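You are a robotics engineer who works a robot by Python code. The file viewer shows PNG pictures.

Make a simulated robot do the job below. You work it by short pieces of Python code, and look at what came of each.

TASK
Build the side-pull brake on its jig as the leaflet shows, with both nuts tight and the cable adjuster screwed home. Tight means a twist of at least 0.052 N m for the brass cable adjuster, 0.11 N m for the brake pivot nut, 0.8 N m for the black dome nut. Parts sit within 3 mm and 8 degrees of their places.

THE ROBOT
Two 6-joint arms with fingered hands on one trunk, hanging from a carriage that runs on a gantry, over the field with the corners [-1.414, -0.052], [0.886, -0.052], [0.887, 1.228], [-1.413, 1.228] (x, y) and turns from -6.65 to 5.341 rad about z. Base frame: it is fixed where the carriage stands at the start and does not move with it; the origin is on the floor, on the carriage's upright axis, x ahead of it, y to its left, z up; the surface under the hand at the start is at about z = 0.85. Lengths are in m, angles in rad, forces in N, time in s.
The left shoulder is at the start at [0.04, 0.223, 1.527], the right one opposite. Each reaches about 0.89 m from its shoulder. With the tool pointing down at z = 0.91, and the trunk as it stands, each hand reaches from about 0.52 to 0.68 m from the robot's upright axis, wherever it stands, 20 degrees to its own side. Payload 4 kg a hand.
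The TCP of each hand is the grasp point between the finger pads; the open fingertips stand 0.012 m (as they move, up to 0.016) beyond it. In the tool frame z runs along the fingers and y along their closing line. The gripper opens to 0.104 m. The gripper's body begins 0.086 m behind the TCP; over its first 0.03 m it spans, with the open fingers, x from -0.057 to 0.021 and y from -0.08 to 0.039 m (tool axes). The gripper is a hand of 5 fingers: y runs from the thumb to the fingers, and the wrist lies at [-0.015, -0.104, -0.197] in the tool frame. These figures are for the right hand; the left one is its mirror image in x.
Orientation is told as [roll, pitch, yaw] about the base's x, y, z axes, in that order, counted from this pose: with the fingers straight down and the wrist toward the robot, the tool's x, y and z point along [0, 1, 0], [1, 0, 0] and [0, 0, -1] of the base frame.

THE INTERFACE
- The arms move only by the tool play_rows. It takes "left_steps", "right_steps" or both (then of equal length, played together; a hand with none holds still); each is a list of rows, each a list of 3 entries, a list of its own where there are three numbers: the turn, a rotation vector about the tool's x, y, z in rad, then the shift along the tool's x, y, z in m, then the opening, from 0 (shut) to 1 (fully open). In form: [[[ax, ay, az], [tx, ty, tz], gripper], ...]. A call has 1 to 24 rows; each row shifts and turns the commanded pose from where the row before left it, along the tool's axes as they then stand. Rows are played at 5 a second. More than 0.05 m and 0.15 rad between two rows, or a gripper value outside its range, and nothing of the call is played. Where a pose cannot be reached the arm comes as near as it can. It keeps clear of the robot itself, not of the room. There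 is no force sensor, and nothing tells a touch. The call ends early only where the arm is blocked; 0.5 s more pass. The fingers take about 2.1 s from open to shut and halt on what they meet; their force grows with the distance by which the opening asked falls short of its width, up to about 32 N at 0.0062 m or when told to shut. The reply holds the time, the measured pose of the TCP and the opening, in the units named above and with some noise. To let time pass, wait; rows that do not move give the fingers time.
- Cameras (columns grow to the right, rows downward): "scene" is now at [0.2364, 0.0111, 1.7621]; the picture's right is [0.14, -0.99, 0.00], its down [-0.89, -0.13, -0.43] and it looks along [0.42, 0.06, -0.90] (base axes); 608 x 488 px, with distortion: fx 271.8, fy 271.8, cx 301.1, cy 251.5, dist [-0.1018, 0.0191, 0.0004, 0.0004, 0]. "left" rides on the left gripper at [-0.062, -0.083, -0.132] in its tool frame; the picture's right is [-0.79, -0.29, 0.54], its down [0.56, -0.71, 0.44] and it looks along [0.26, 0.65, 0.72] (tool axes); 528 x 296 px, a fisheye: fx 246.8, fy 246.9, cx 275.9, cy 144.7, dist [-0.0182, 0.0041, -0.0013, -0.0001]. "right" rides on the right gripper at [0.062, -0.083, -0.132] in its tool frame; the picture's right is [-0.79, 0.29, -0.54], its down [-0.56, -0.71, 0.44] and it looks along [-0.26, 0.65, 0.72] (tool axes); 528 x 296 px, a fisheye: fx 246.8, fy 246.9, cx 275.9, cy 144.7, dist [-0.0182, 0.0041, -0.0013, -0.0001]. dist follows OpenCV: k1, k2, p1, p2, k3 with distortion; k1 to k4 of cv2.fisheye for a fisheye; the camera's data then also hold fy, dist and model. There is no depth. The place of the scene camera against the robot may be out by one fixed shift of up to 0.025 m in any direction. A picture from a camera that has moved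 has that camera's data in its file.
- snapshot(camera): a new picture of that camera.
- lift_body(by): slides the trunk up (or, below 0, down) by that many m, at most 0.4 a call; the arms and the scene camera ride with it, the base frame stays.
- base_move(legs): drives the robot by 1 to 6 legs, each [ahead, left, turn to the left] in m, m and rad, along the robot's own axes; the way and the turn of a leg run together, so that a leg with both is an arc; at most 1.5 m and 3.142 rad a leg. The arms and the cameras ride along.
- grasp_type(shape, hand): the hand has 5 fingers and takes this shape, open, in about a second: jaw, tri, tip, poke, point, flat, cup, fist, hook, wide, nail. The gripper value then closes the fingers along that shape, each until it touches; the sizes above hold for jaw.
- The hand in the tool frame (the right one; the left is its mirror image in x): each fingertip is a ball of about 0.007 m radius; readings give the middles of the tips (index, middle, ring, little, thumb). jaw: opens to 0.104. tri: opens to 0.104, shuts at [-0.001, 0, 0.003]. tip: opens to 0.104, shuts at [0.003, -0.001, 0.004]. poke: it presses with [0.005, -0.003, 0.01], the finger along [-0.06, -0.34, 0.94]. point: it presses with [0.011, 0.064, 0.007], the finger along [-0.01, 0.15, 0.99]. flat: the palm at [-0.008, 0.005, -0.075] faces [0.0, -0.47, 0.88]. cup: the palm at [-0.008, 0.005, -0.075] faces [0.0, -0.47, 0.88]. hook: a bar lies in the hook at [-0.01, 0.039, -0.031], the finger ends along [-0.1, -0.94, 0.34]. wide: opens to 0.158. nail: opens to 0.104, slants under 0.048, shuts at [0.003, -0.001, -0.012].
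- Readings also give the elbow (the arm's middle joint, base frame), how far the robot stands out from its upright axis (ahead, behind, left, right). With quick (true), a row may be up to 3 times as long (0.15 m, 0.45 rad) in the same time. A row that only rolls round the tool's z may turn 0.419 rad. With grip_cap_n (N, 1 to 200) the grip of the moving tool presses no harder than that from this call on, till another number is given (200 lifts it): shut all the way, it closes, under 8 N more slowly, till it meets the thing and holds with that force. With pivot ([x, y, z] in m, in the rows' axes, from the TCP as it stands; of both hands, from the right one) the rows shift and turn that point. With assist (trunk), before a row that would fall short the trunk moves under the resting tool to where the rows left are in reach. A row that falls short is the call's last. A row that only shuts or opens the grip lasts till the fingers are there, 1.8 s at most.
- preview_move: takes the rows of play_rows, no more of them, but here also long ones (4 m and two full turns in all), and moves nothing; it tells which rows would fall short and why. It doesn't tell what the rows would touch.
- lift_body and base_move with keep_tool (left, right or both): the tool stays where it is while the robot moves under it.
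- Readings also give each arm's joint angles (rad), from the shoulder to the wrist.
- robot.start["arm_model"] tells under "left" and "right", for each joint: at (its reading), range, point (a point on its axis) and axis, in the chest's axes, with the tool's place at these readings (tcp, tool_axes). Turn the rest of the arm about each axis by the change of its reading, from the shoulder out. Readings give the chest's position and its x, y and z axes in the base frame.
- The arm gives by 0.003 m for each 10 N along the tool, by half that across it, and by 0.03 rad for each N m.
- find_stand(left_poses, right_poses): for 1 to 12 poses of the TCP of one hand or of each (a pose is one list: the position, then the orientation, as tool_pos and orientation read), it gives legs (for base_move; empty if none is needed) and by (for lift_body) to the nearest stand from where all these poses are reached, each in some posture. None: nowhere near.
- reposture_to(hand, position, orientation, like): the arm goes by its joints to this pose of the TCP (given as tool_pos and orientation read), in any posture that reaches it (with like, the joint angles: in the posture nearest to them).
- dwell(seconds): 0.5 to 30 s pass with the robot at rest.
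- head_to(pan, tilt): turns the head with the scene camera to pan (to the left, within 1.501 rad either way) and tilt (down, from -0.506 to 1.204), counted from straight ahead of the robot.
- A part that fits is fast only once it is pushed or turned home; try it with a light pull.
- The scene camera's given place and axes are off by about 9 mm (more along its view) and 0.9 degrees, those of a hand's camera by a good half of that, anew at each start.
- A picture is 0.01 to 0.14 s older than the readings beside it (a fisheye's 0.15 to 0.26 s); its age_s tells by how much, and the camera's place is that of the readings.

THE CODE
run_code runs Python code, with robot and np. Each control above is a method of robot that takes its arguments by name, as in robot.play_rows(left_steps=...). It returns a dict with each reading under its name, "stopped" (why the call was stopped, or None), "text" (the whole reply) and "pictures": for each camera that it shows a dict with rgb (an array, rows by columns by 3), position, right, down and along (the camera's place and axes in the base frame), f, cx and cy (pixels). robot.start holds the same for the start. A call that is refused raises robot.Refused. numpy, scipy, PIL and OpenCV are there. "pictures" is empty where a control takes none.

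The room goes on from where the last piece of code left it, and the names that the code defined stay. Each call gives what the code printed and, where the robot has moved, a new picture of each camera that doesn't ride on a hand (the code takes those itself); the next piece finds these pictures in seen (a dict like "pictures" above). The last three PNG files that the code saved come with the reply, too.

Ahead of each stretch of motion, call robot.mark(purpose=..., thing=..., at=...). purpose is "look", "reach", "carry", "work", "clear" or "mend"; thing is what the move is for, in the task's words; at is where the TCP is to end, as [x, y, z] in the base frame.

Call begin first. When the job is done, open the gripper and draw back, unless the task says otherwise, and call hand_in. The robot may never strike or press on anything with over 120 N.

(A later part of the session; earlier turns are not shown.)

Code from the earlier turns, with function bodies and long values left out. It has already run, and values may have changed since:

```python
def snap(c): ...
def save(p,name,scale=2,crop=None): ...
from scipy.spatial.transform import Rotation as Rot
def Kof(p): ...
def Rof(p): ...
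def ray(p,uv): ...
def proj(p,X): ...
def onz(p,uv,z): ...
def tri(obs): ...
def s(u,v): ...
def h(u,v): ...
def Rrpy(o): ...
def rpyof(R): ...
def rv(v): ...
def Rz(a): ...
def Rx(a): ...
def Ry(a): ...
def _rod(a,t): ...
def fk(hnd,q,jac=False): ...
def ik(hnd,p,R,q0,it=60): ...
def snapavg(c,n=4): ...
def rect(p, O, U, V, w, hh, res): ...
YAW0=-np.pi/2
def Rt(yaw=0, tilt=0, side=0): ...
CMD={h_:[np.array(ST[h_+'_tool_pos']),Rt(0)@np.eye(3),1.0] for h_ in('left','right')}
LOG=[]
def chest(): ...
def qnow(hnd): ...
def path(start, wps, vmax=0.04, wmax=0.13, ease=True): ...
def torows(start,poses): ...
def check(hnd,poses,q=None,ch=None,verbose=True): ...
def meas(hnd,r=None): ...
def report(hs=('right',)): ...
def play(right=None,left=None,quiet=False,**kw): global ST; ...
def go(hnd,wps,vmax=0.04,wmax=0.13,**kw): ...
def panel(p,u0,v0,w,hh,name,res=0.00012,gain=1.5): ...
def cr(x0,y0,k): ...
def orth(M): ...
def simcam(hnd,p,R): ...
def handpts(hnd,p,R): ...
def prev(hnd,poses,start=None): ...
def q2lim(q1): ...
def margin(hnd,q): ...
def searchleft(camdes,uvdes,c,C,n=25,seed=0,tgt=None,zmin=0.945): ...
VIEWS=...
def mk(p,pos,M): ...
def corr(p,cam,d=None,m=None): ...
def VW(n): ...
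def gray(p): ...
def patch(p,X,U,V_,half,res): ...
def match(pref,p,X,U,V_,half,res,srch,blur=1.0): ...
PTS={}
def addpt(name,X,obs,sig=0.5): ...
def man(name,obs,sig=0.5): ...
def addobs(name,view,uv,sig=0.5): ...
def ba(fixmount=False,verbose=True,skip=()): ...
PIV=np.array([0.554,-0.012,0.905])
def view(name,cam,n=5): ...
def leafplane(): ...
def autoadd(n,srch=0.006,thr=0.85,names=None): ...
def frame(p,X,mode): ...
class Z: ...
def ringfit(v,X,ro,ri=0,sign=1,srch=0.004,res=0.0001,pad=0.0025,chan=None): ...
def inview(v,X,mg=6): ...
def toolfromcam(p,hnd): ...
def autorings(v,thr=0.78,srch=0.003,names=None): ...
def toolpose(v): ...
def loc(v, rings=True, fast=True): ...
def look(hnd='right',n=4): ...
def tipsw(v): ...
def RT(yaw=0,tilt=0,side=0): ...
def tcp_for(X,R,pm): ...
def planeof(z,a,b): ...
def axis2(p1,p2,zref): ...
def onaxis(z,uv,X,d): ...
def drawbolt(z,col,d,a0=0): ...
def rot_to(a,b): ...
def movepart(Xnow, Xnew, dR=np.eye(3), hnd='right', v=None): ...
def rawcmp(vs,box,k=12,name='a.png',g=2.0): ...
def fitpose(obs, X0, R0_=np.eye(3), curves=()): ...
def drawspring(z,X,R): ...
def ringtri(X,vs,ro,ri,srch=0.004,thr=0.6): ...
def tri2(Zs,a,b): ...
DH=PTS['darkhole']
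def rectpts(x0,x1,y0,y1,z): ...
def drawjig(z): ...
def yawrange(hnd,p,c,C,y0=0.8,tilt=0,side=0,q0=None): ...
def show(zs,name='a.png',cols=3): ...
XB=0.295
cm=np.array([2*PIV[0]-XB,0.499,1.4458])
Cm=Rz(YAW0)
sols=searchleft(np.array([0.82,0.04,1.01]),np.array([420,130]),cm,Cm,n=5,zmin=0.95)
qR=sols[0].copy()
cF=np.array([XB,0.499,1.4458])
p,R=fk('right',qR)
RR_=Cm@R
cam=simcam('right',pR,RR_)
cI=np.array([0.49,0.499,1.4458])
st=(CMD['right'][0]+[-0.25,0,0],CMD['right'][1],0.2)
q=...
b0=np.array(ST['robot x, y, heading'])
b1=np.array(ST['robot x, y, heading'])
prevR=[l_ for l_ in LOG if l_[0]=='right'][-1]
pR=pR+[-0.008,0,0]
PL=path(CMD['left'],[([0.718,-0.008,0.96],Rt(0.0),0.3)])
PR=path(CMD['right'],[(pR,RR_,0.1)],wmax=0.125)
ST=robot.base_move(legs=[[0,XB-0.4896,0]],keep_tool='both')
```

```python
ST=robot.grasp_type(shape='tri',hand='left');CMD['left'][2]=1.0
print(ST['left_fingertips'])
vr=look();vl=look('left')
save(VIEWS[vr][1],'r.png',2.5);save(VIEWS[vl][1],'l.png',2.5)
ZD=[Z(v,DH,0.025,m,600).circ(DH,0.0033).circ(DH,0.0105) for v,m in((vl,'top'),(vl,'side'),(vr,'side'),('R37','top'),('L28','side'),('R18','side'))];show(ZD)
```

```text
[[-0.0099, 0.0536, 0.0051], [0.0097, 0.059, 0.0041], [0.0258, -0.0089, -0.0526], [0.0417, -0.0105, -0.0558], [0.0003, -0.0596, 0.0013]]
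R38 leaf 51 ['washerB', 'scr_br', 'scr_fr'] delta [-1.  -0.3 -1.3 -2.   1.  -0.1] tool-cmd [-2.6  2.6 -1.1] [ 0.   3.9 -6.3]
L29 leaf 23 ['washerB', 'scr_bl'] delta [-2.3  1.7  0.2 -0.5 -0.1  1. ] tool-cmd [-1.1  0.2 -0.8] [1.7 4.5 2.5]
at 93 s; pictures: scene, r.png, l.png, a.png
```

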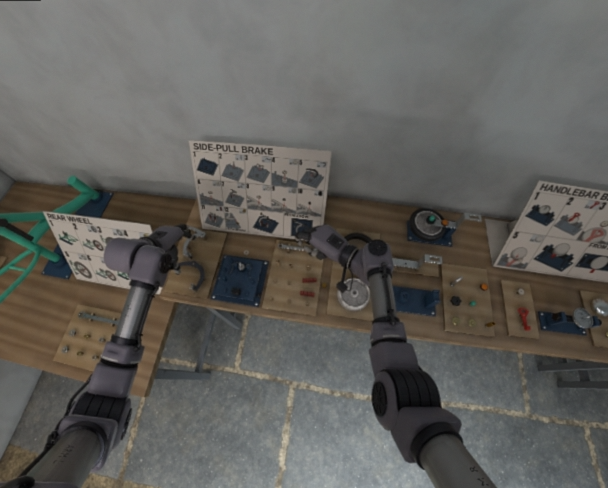

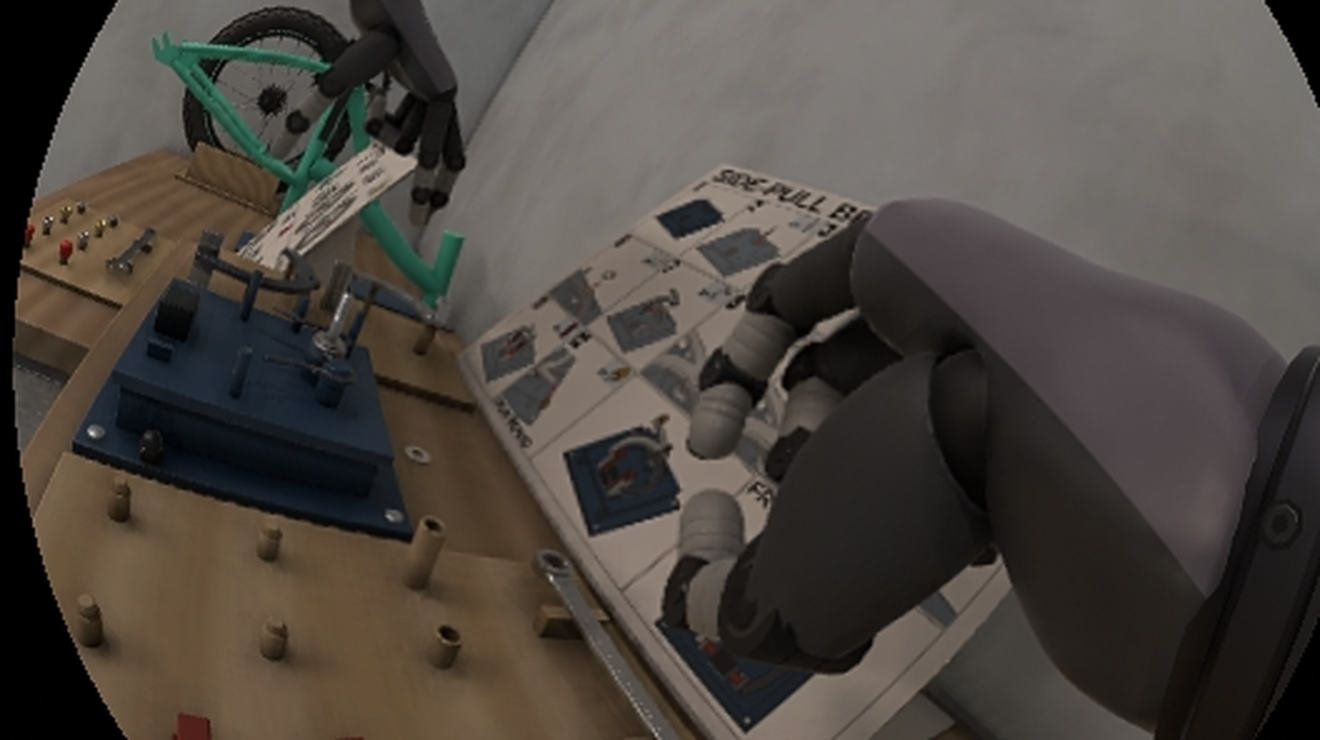

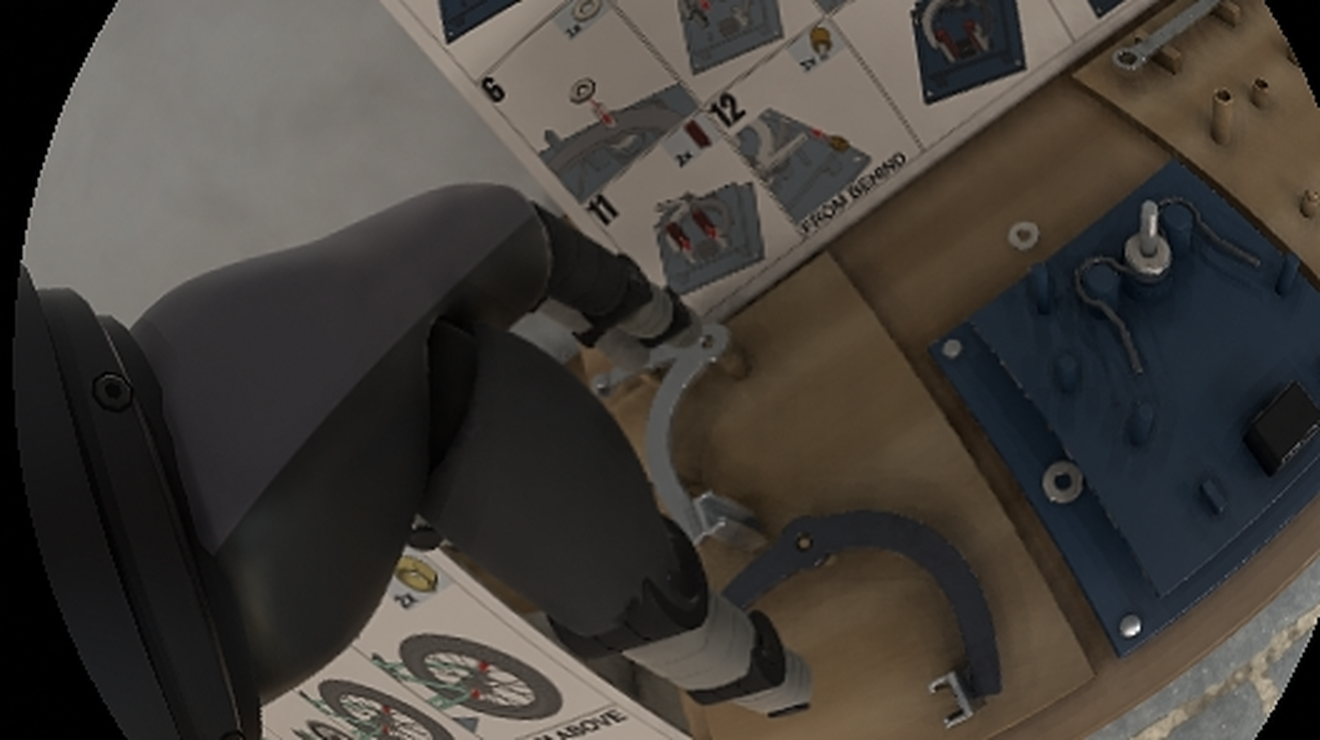

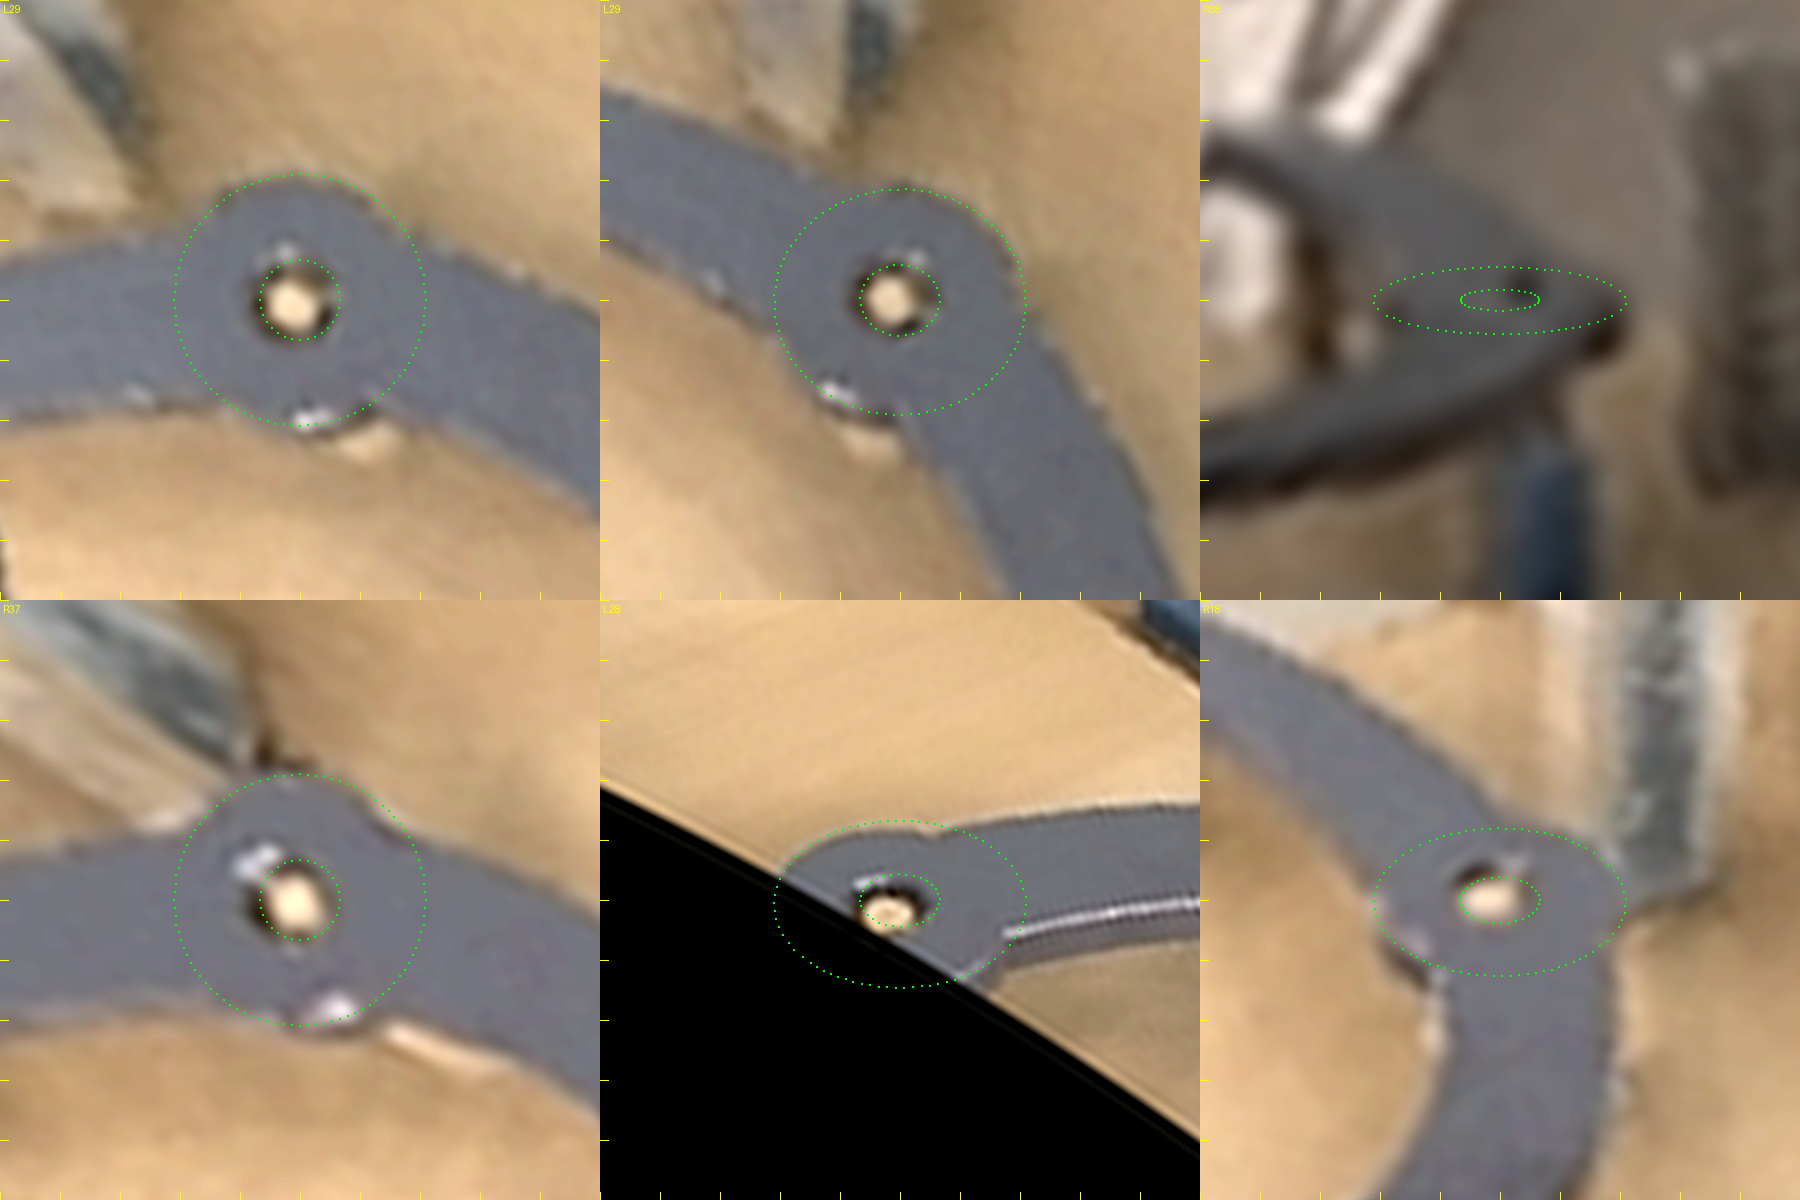

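```python
o=[(VW(z.name),z.uv(*q)) for z,q in zip([ZD[0],ZD[3],ZD[4],ZD[5]],[(294,300),(290,297),(290,305),(290,294)])]
DH,res=tri(o);print(DH,res)
BL=np.array([-0.0005,0.0003,-0.0005])
def RTL(yaw=0,tilt=0,side=0): return rv([-0.002,-0.003,-0.002])@Rt(yaw,tilt,side)
def tcpL(X,R,pm): return np.array(X,float)-R@np.array(pm)-BL
Rd=RTL(np.radians(3));DM=DH-[0,0,0.002];PD=np.array([0.0013,0.0005,0.0043])
G=tcpL(DM,Rd,PD)
po=path(CMD['left'],[(G+[0,0,0.018],Rd,0.24)],0.008);po=[(a,b,0.24) for a,b,_ in po]
play(left=po)
print(ST['left_fingertips'])
vl=look('left');vr=look();T=tipsw(vl)
def tipsdraw(z,T,idx=(0,1,4)):
    for i in idx:z.ball(T[i],0.007)
    return z
show([tipsdraw(Z(v,DH+[0,0,0.01],0.04,'side',800),T).circ(DH,0.01) for v in(vl,vr)])
```

```text
[ 0.7204 -0.0052  0.8799] [array([-0.3,  0.2]), array([-0.3,  0.1]), array([ 0.2, -0.3]), array([0.3, 0.3])]
NOTE ["left joints allow a turn about the tool's z of: [1.571, -2.443]"]
left t 97.4 cmd [ 0.7196 -0.0051  0.9007] meas-cmd mm [-0.1  1.  -0. ] rot mrad [9. 0. 4.] w 0.0237 chest z 1.447 stopped None
[[-0.0074, 0.0204, 0.0041], [0.0098, 0.0195, 0.004], [0.0261, -0.0073, -0.056], [0.042, -0.0108, -0.0613], [-0.0005, -0.0213, 0.0023]]
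L30 leaf 11 ['scr_bl'] delta [-0.1  1.6 -1.9 -1.2  0.2  0.1] tool-cmd [-1.   1.5 -0.3] [9.4 2.2 0.7]
R39 leaf 50 ['washerB', 'scr_br', 'scr_fr'] delta [-0.8 -0.1 -1.1 -2.1  1.2 -0.2] tool-cmd [-2.6  2.7 -1.2] [ 0.1  4.  -6.2]
at 97 s; pictures: scene, a.png
```

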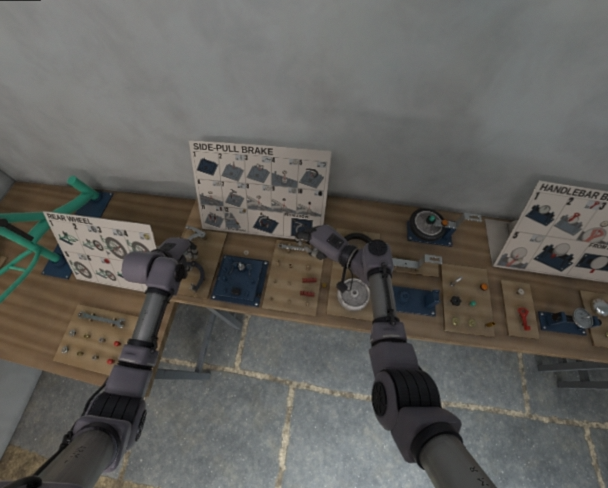

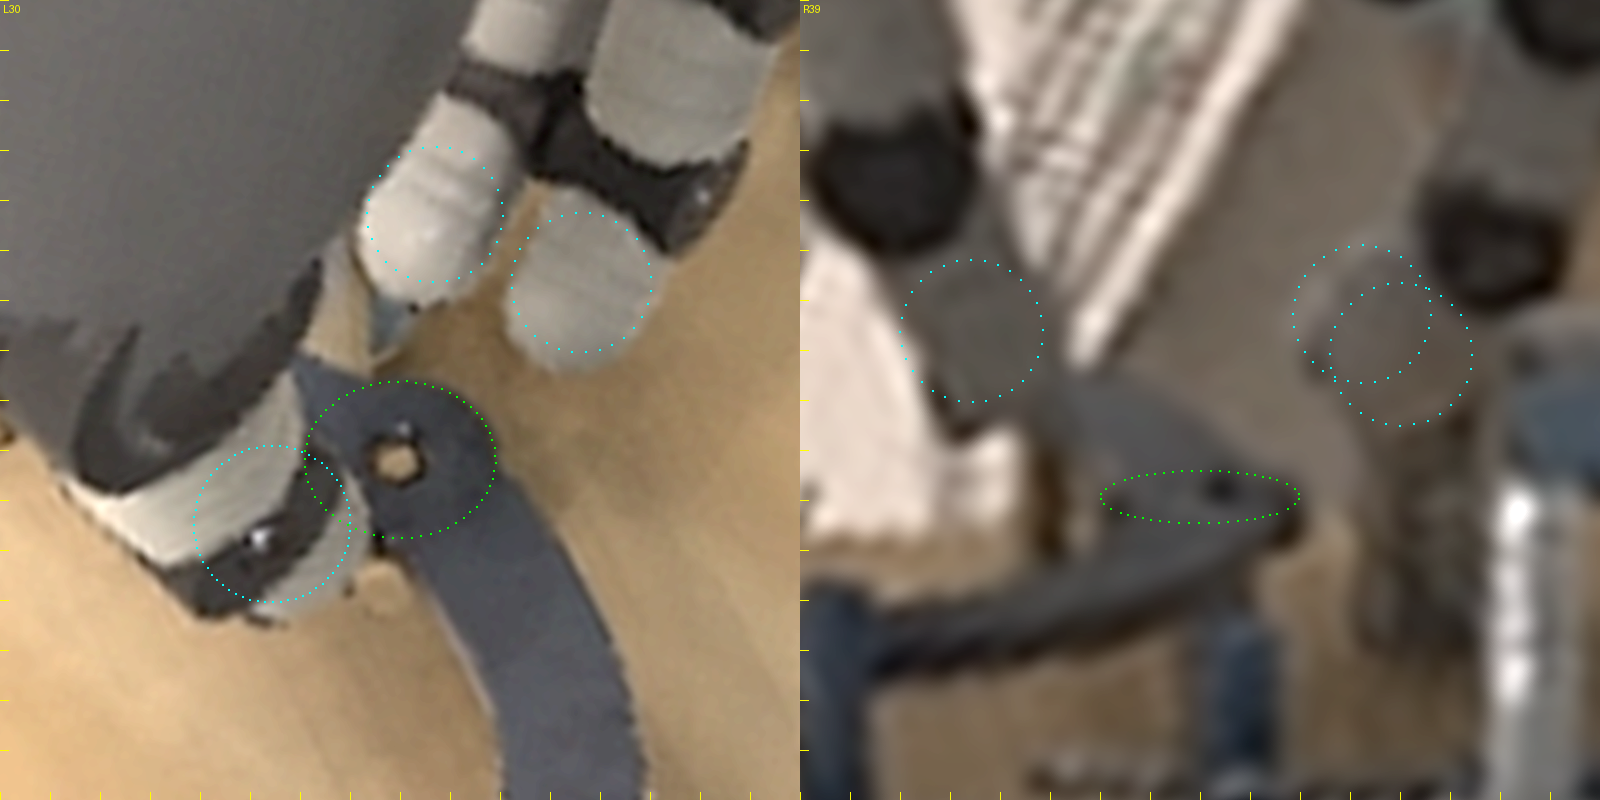

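```python
BL=np.array([-0.001,0.0013,-0.0003])
Rd=Rx(-0.035)@Rd;PD=np.array([0.0013,0.0005,0.0052])
G=tcpL(DM-[0,0,0.0002],Rd,PD)
go('left',[(G+[0,0,0.004],Rd,0.24,0.007),(G,Rd,0.24,0.004)])
print(ST['left_fingertips'])
vl=look('left');vr=look();T=tipsw(vl);pp,RR=toolpose(vl);print('boss in tool',RR.T@(DM-pp))
show([tipsdraw(Z(v,DH,0.035,'side',800),T).circ(DH,0.01) for v in(vl,vr)])
```

```text
NOTE ["left joints allow a turn about the tool's z of: [1.396, -2.443]"]
left t 98.3 cmd [ 0.7201 -0.0059  0.8832] meas-cmd mm [-1.7  1.3 -0.1] rot mrad [7. 2. 2.] w 0.0241 chest z 1.447 stopped None
[[-0.0074, 0.0204, 0.0041], [0.0098, 0.0195, 0.004], [0.0261, -0.0073, -0.056], [0.042, -0.0108, -0.0613], [-0.0003, -0.0203, 0.0035]]
L31 leaf 9 ['scr_bl'] delta [-3.7  0.9 -0.5 -0.8 -0.6  1.5] tool-cmd [-1.7  0.4  0.7] [5.2 4.7 0.7]
R40 leaf 51 ['washerB', 'scr_br', 'scr_fr'] delta [-0.8 -0.3 -1.3 -2.   1.  -0.1] tool-cmd [-2.7  2.6 -1.2] [ 0.   4.1 -6.4]
boss in tool [ 0.002  -0.0004  0.006 ]
at 98 s; pictures: scene, a.png
```

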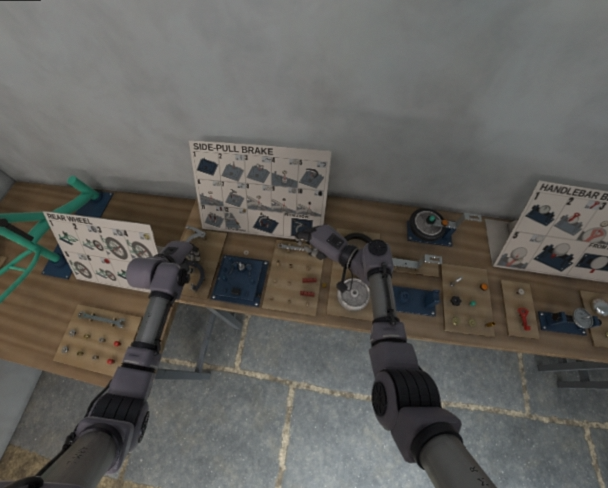

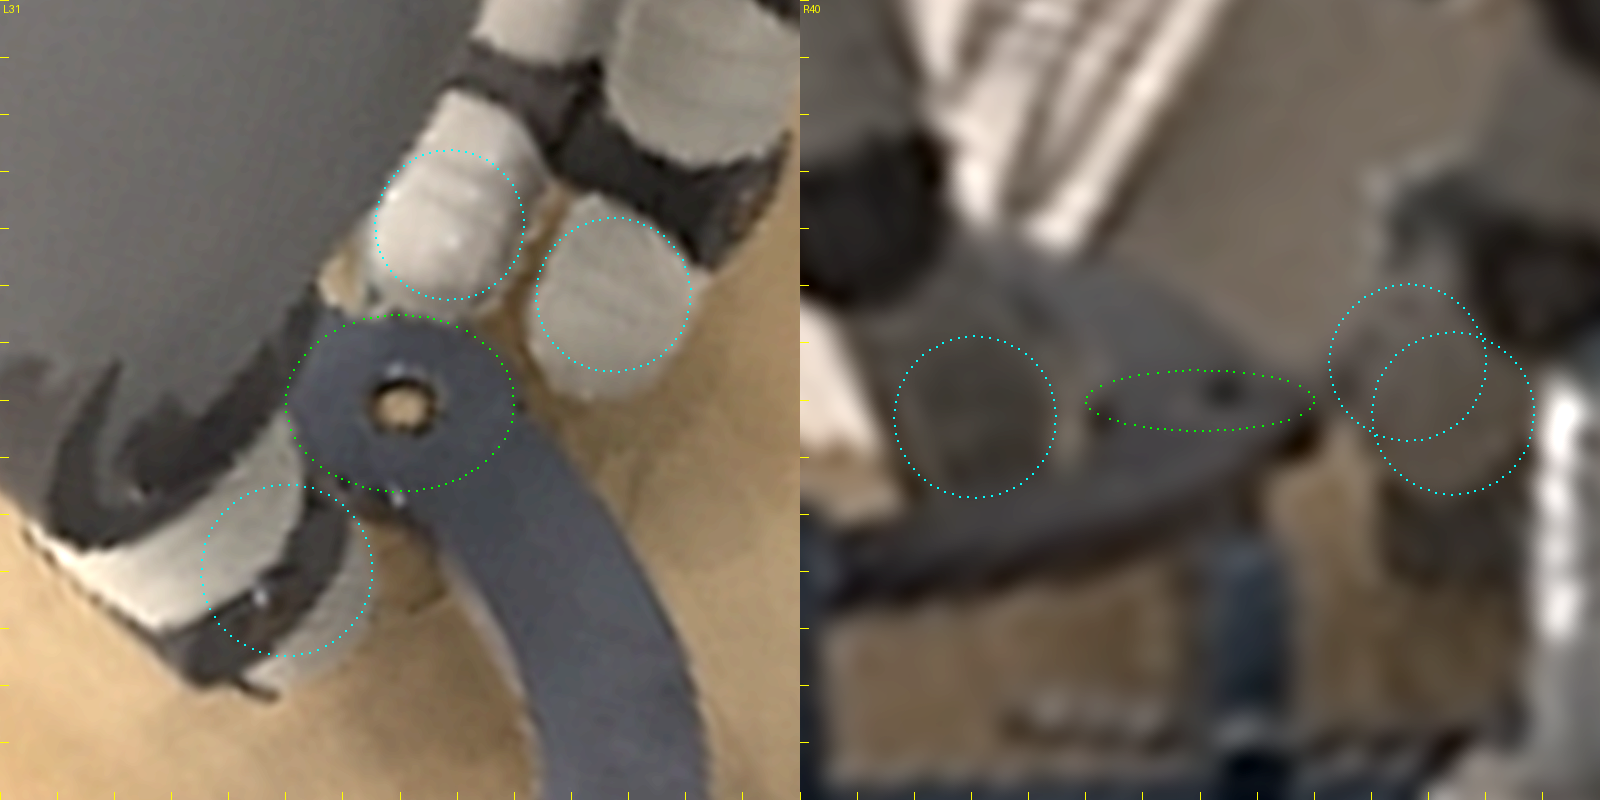

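```python
G=G+Rd@np.array([0.0005,-0.0006,0.0005])
go('left',[(G,Rd,0.24),(G,Rd,0.08),(G,Rd,0.08)],grip_cap_n=10)
print(ST['left_fingertips'])
v0=look('left')
robot.mark(purpose='carry',thing='dark brake arm',at=[0.555,-0.012,0.91])
go('left',[(G+[0,0,0.012],Rd,None,0.004)])
print(ST['left_fingertips'])
vl=look('left');vr=look()
# outline of the dark arm about its hole, from the picture L29
z29=Z('L29',DH+[0,0.035,0],0.07,'top',900)
X1=DH+[0,0,0.012]
show([z29,Z(vl,X1+[0,0.035,0],0.07,'top',900).circ(X1,0.01)],'a.png')
show([Z(v0,DH,0.035,'side',600).circ(DH,0.01),Z(vl,X1,0.035,'side',600).circ(X1,0.01),Z(vr,X1+[0,0.03,0],0.07,'side',600).circ(X1,0.01)],'b.png')
```

```text
NOTE ["left joints allow a turn about the tool's z of: [1.396, -2.443]"]
left t 100.0 cmd [ 0.7205 -0.0053  0.8827] meas-cmd mm [-1.3  1.5  1. ] rot mrad [5. 1. 2.] w 0.0152 chest z 1.447 stopped None
[[-0.0063, 0.0144, 0.0039], [0.0103, 0.0142, 0.0043], [0.0268, -0.0064, -0.0623], [0.0425, -0.0111, -0.0668], [0.0002, -0.0145, 0.0022]]
L32 leaf 8 ['scr_bl'] delta [ 0.2  1.7 -2.5 -1.3 -0.5 -0.2] tool-cmd [-1.5  1.6  0.2] [7.8 3.3 1.6]
NOTE ["left joints allow a turn about the tool's z of: [1.571, -2.443]"]
left t 100.9 cmd [ 0.7205 -0.0053  0.8947] meas-cmd mm [-1.2  1.7  0.9] rot mrad [5. 1. 2.] w 0.0151 chest z 1.447 stopped None
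[[-0.0063, 0.0144, 0.0039], [0.0103, 0.0142, 0.0043], [0.0272, -0.0036, -0.0649], [0.0428, -0.0072, -0.0707], [0.0002, -0.0145, 0.0022]]
L33 leaf 10 ['scr_bl'] delta [ 1.9  1.1 -1.4 -0.6 -0.4 -1. ] tool-cmd [-1.7  2.2 -1.3] [10.7  2.7  1. ]
R41 leaf 50 ['scr_br', 'scr_fr'] delta [-0.8 -0.4 -1.5 -2.   0.9 -0.2] tool-cmd [-2.4  2.5 -1.2] [ 0.2  3.6 -6.3]
at 101 s; pictures: scene, a.png, b.png
```

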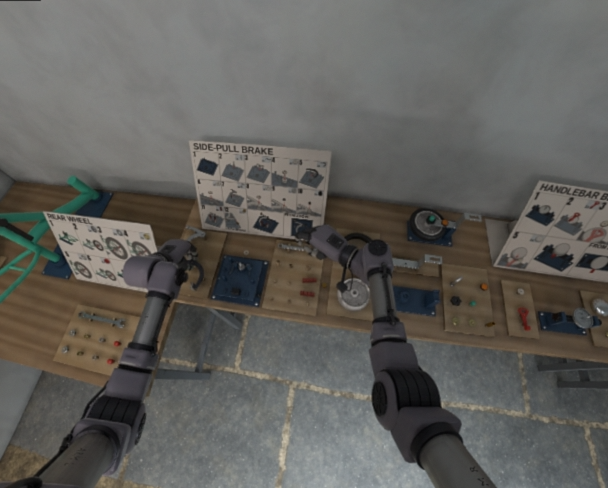

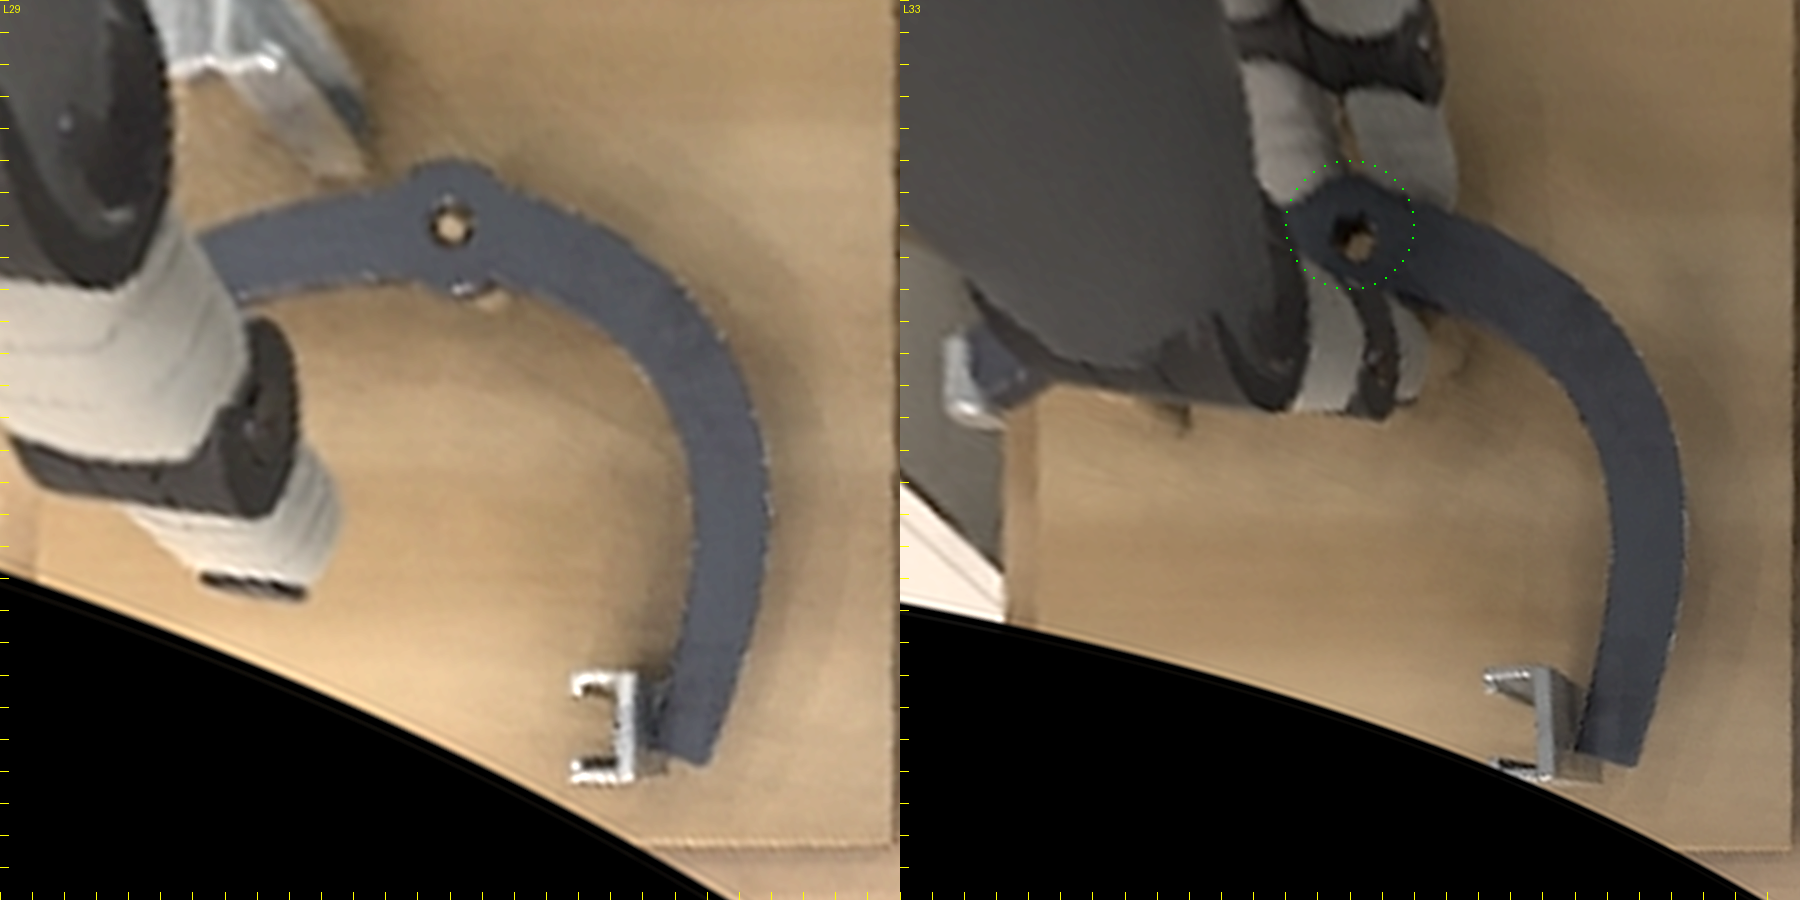

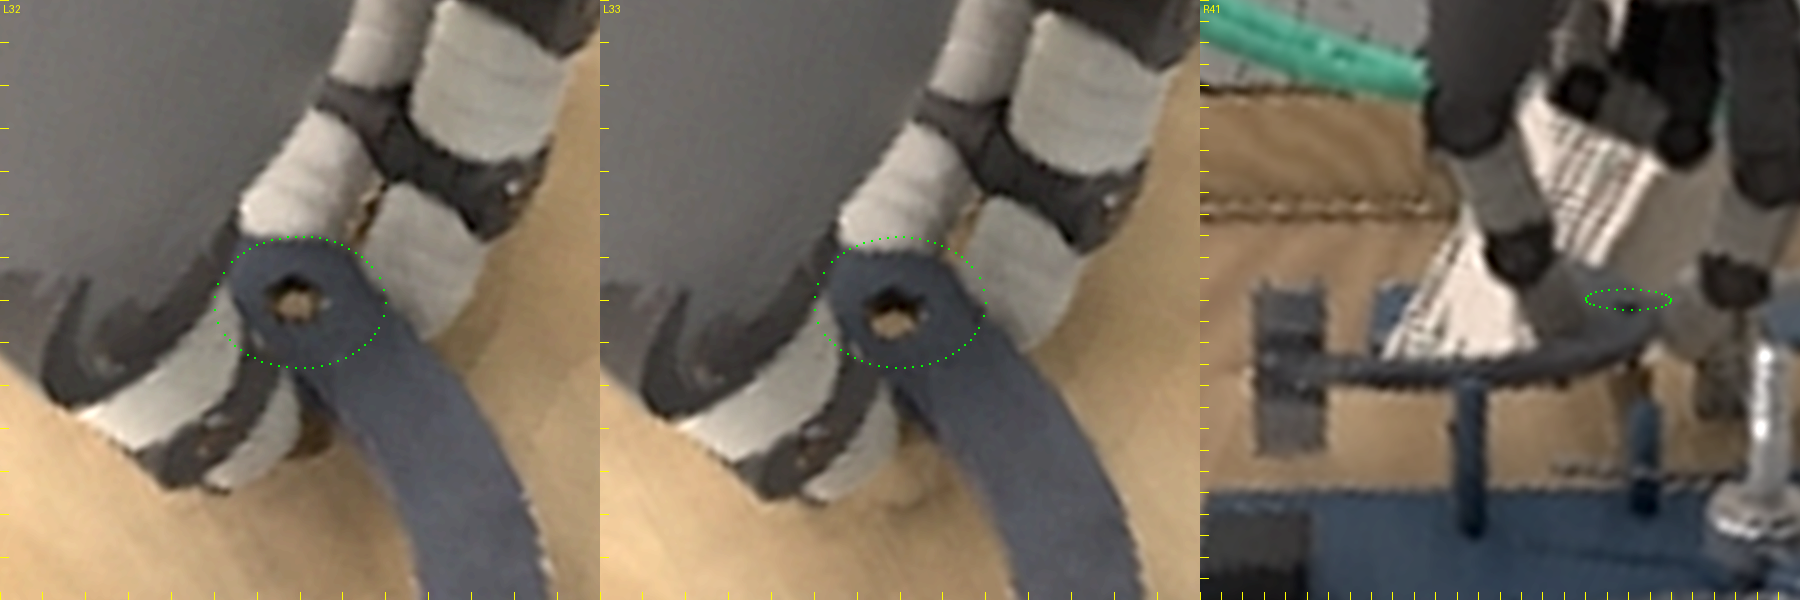

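```python
def mod_from(z,pts,zz,org): return np.atleast_2d(onz(z.p,[z.uv(*q) for q in pts],zz))-org
DOUT=mod_from(z29,[(500,180),(570,212),(665,265),(720,325),(757,410),(770,500),(762,600),(740,690),(708,765),(664,748),(682,660),(694,560),(691,470),(668,395),(620,335),(560,303),(505,285)],DH[2],DH)
print(tri([(VW('L29'),z29.uv(634,674)),(VW('R18'),Z('R18',PTS['darkhole']+[-0.005,0.03,0],0.07,'top',800).uv(452,622))]))
DHOLD=mod_from(z29,[(572,672),(634,672),(634,783),(572,783)],0.8945,DH);print(DHOLD)
BT=np.array([0.5545,-0.0122,0.9246])
X1=BT+[0,0,0.010]
H=G+(X1-DH)+[0,0,0.001]
go('left',[(G+[-0.004,0,0.036],Rd,None,0.012),(G+[-0.03,-0.002,0.058],Rd,None,0.03),(H+[0.025,0,0.003],Rd,None,0.04),(H,Rd,None,0.014)])
print(ST['left_fingertips'])
vl=look('left');vr=look()
def drawdark(z,X,R=np.eye(3)): return z.circ(X,0.0033,R=R,n=12).line(X+DOUT@R.T).line(X+DHOLD@R.T,(255,255,0))
ZC=[Z(v,X1-[0,0,0.004],0.02,'side',800).circ(X1,0.0033).circ(BT,0.003,(255,0,0)) for v in(vl,vr)];show(ZC,'a.png')
ZE=[drawdark(Z(v,X1+[-0.01,0.035,-0.005],0.07,'side',900),X1) for v in(vl,vr)];show(ZE,'b.png')
```

```text
(array([0.6896, 0.0654, 0.8933]), [array([-0. , -0.1]), array([-0.1, -0. ])])
[[-0.022   0.0705  0.0146]
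 [-0.031   0.0705  0.0146]
 [-0.031   0.0866  0.0146]
 [-0.022   0.0866  0.0146]]
NOTE ["left joints allow a turn about the tool's z of: [2.967, -0.524]"]
left t 103.4 cmd [ 0.5546 -0.0123  0.9384] meas-cmd mm [-0.   2.2  0.6] rot mrad [5. 1. 2.] w 0.0151 chest z 1.447 stopped None
[[-0.0063, 0.0144, 0.0039], [0.0103, 0.0142, 0.0043], [0.0272, -0.0036, -0.0649], [0.0428, -0.0072, -0.0707], [0.0002, -0.0145, 0.0022]]
L34 leaf 37 ['scr_br'] delta [-2.   1.8 -2.9 -1.8 -0.5  0.6] tool-cmd [-1.9  0.9  0.4] [6.  4.5 0. ]
R42 leaf 55 ['washerB', 'scr_br', 'scr_fr', 'ring'] delta [-1.3 -0.1 -2.1 -2.4  1.1 -0.4] tool-cmd [-2.9  2.8 -1.4] [-0.3  3.8 -7. ]
at 103 s; pictures: scene, a.png, b.png
```

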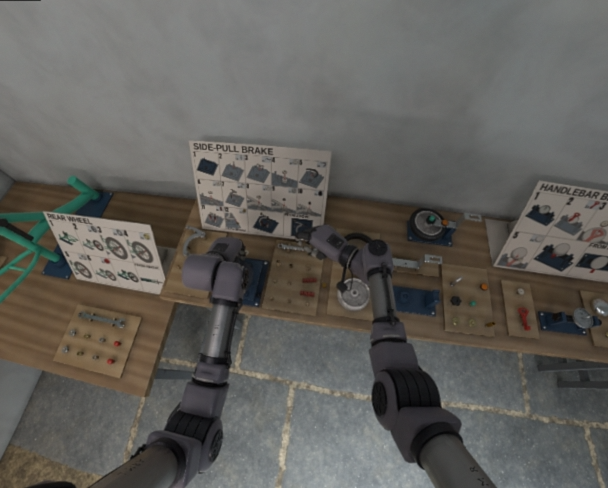

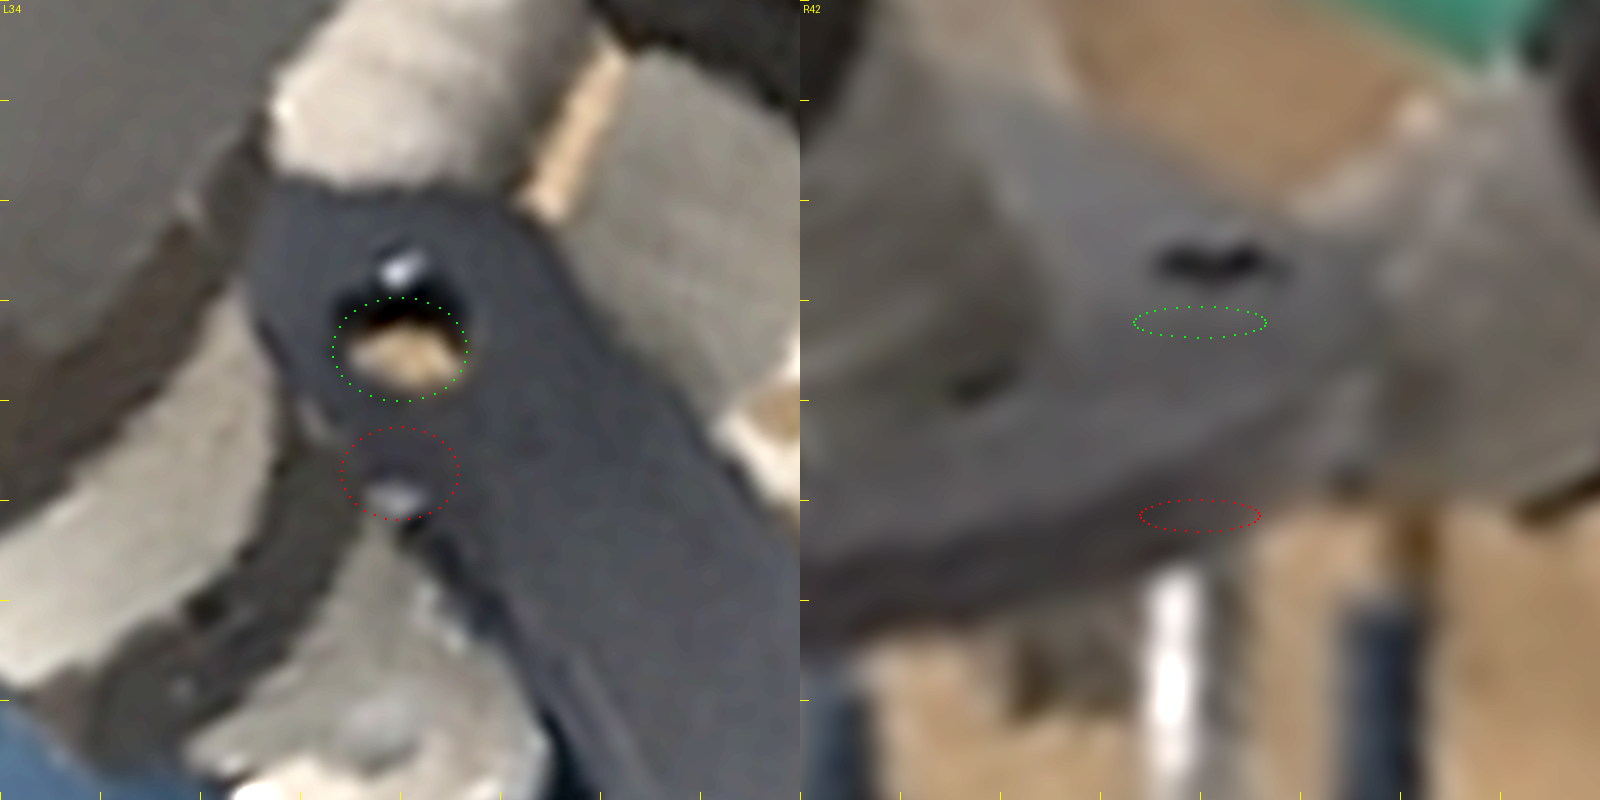

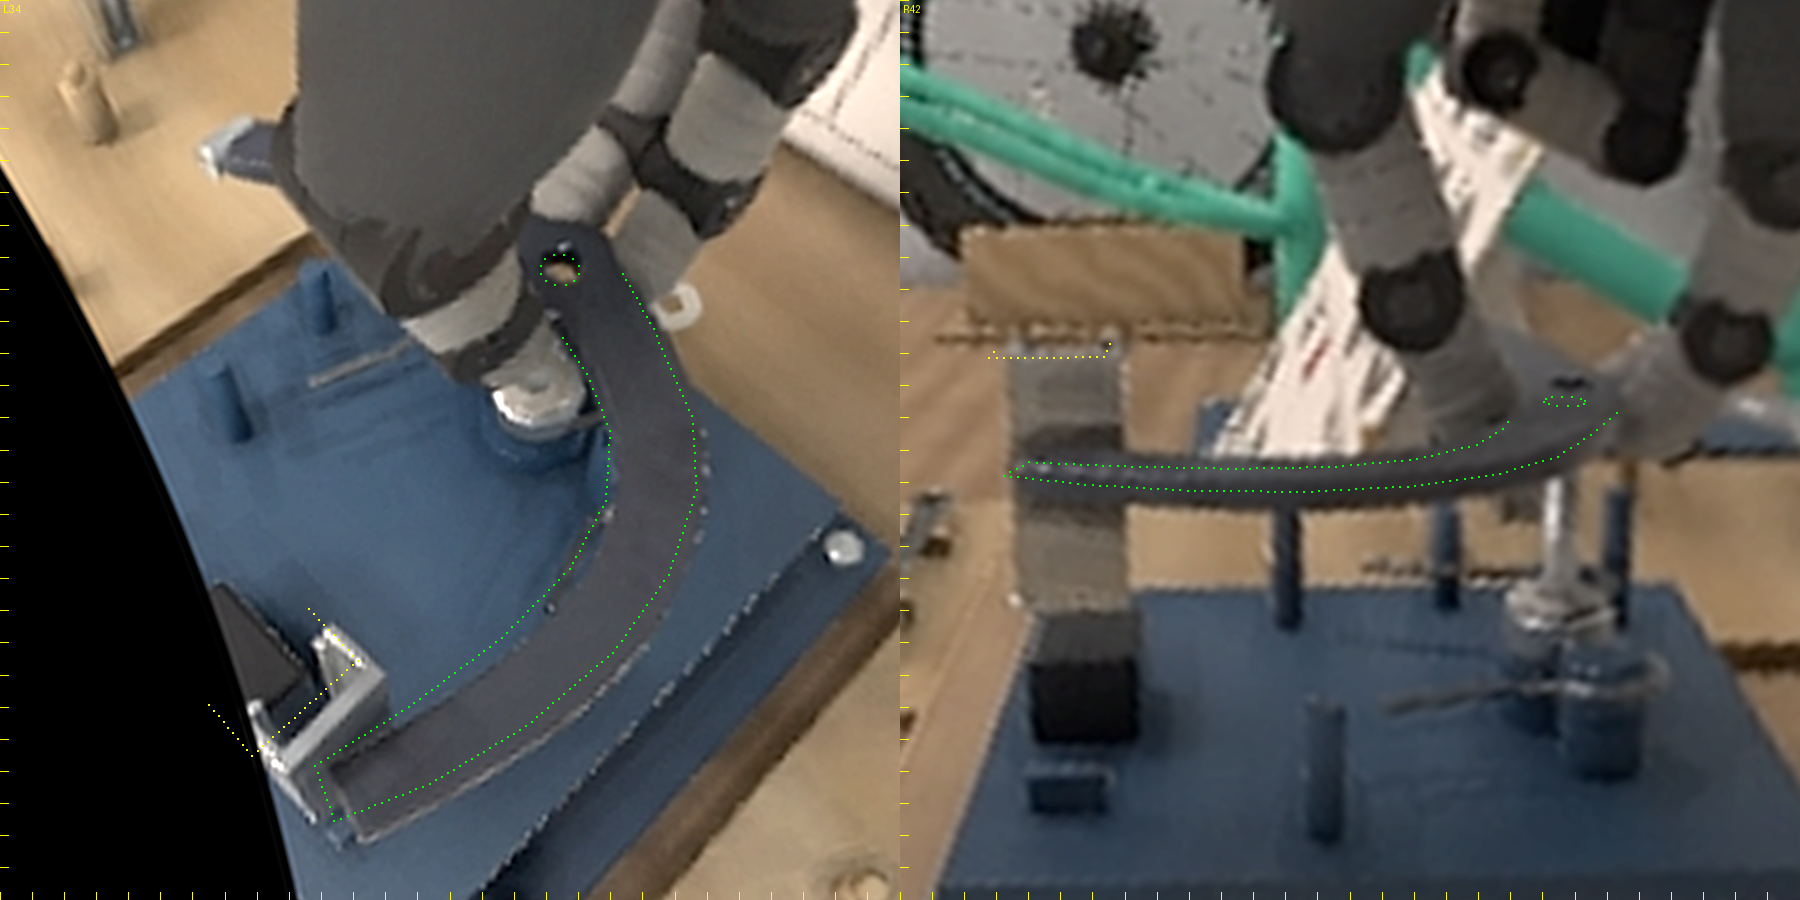

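```python
DHOLD=mod_from(z29,[(572,672),(634,672),(634,783),(572,783)],0.8935,DH)
cL,cR=VW(vl),VW(vr)
obs=[(cL,ZC[0].uv(402,335),np.zeros(3),2),(cR,ZC[1].uv(410,268),np.zeros(3),2),(cL,ZE[0].uv(361,832),DOUT[8],1),(cL,ZE[0].uv(335,772),DOUT[9],1),(cL,ZE[0].uv(385,673),DHOLD[1],1),(cL,ZE[0].uv(279,767),DHOLD[2],1),(cR,ZE[1].uv(220,352),DHOLD[1],0.7),(cR,ZE[1].uv(110,354),DHOLD[2],0.7)]
cv_=[(cL,ZE[0].uv(*q),DOUT[:9]) for q in((705,470),(645,650),(520,745))]+[(cL,ZE[0].uv(*q),DOUT[9:]) for q in((610,512),(548,607),(450,695))]
Xd,Rdk=fitpose(obs,X1,curves=cv_);print(Xd,np.degrees(Rot.from_matrix(Rdk).as_rotvec()))
print(tri([(cL,ZC[0].uv(402,335)),(cR,ZC[1].uv(410,268))]))
# tabs and block on the jig
zj=Z('R37',[0.56,0.02,0.88],0.08,'top',900);zk=Z('R1',[0.56,0.02,0.88],0.08,'top',900)
print('left tab',tri([(zj.p,zj.uv(291,709)),(zk.p,zk.uv(1184-900,712))]))
ZG=[Z(v,[0.555,0.068,0.887],0.045,'top',600) for v in('R18','R37','R1','L29','R31','R13')];show(ZG)
```

```text
res [-0.7 -1.  -1.4  0.8 -0.3  0.4  0.7 -0.2 -0.9 -0.2  0.7 -0.3 -0.7 -0.3 -1.2 -0.8  0.4  2.2  0.5  0.5  0.4  0.1]
[ 0.5541 -0.012   0.9367] [ 1.4944 -2.6323  2.0161]
(array([ 0.5539, -0.0121,  0.9371]), [array([-0.5, -0.8]), array([-0.5,  0.1])])
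left tab (array([0.5884, 0.0663, 0.8849]), [array([-0.1, -0.5]), array([0.1, 0.2])])
at 103 s; pictures: a.png
```

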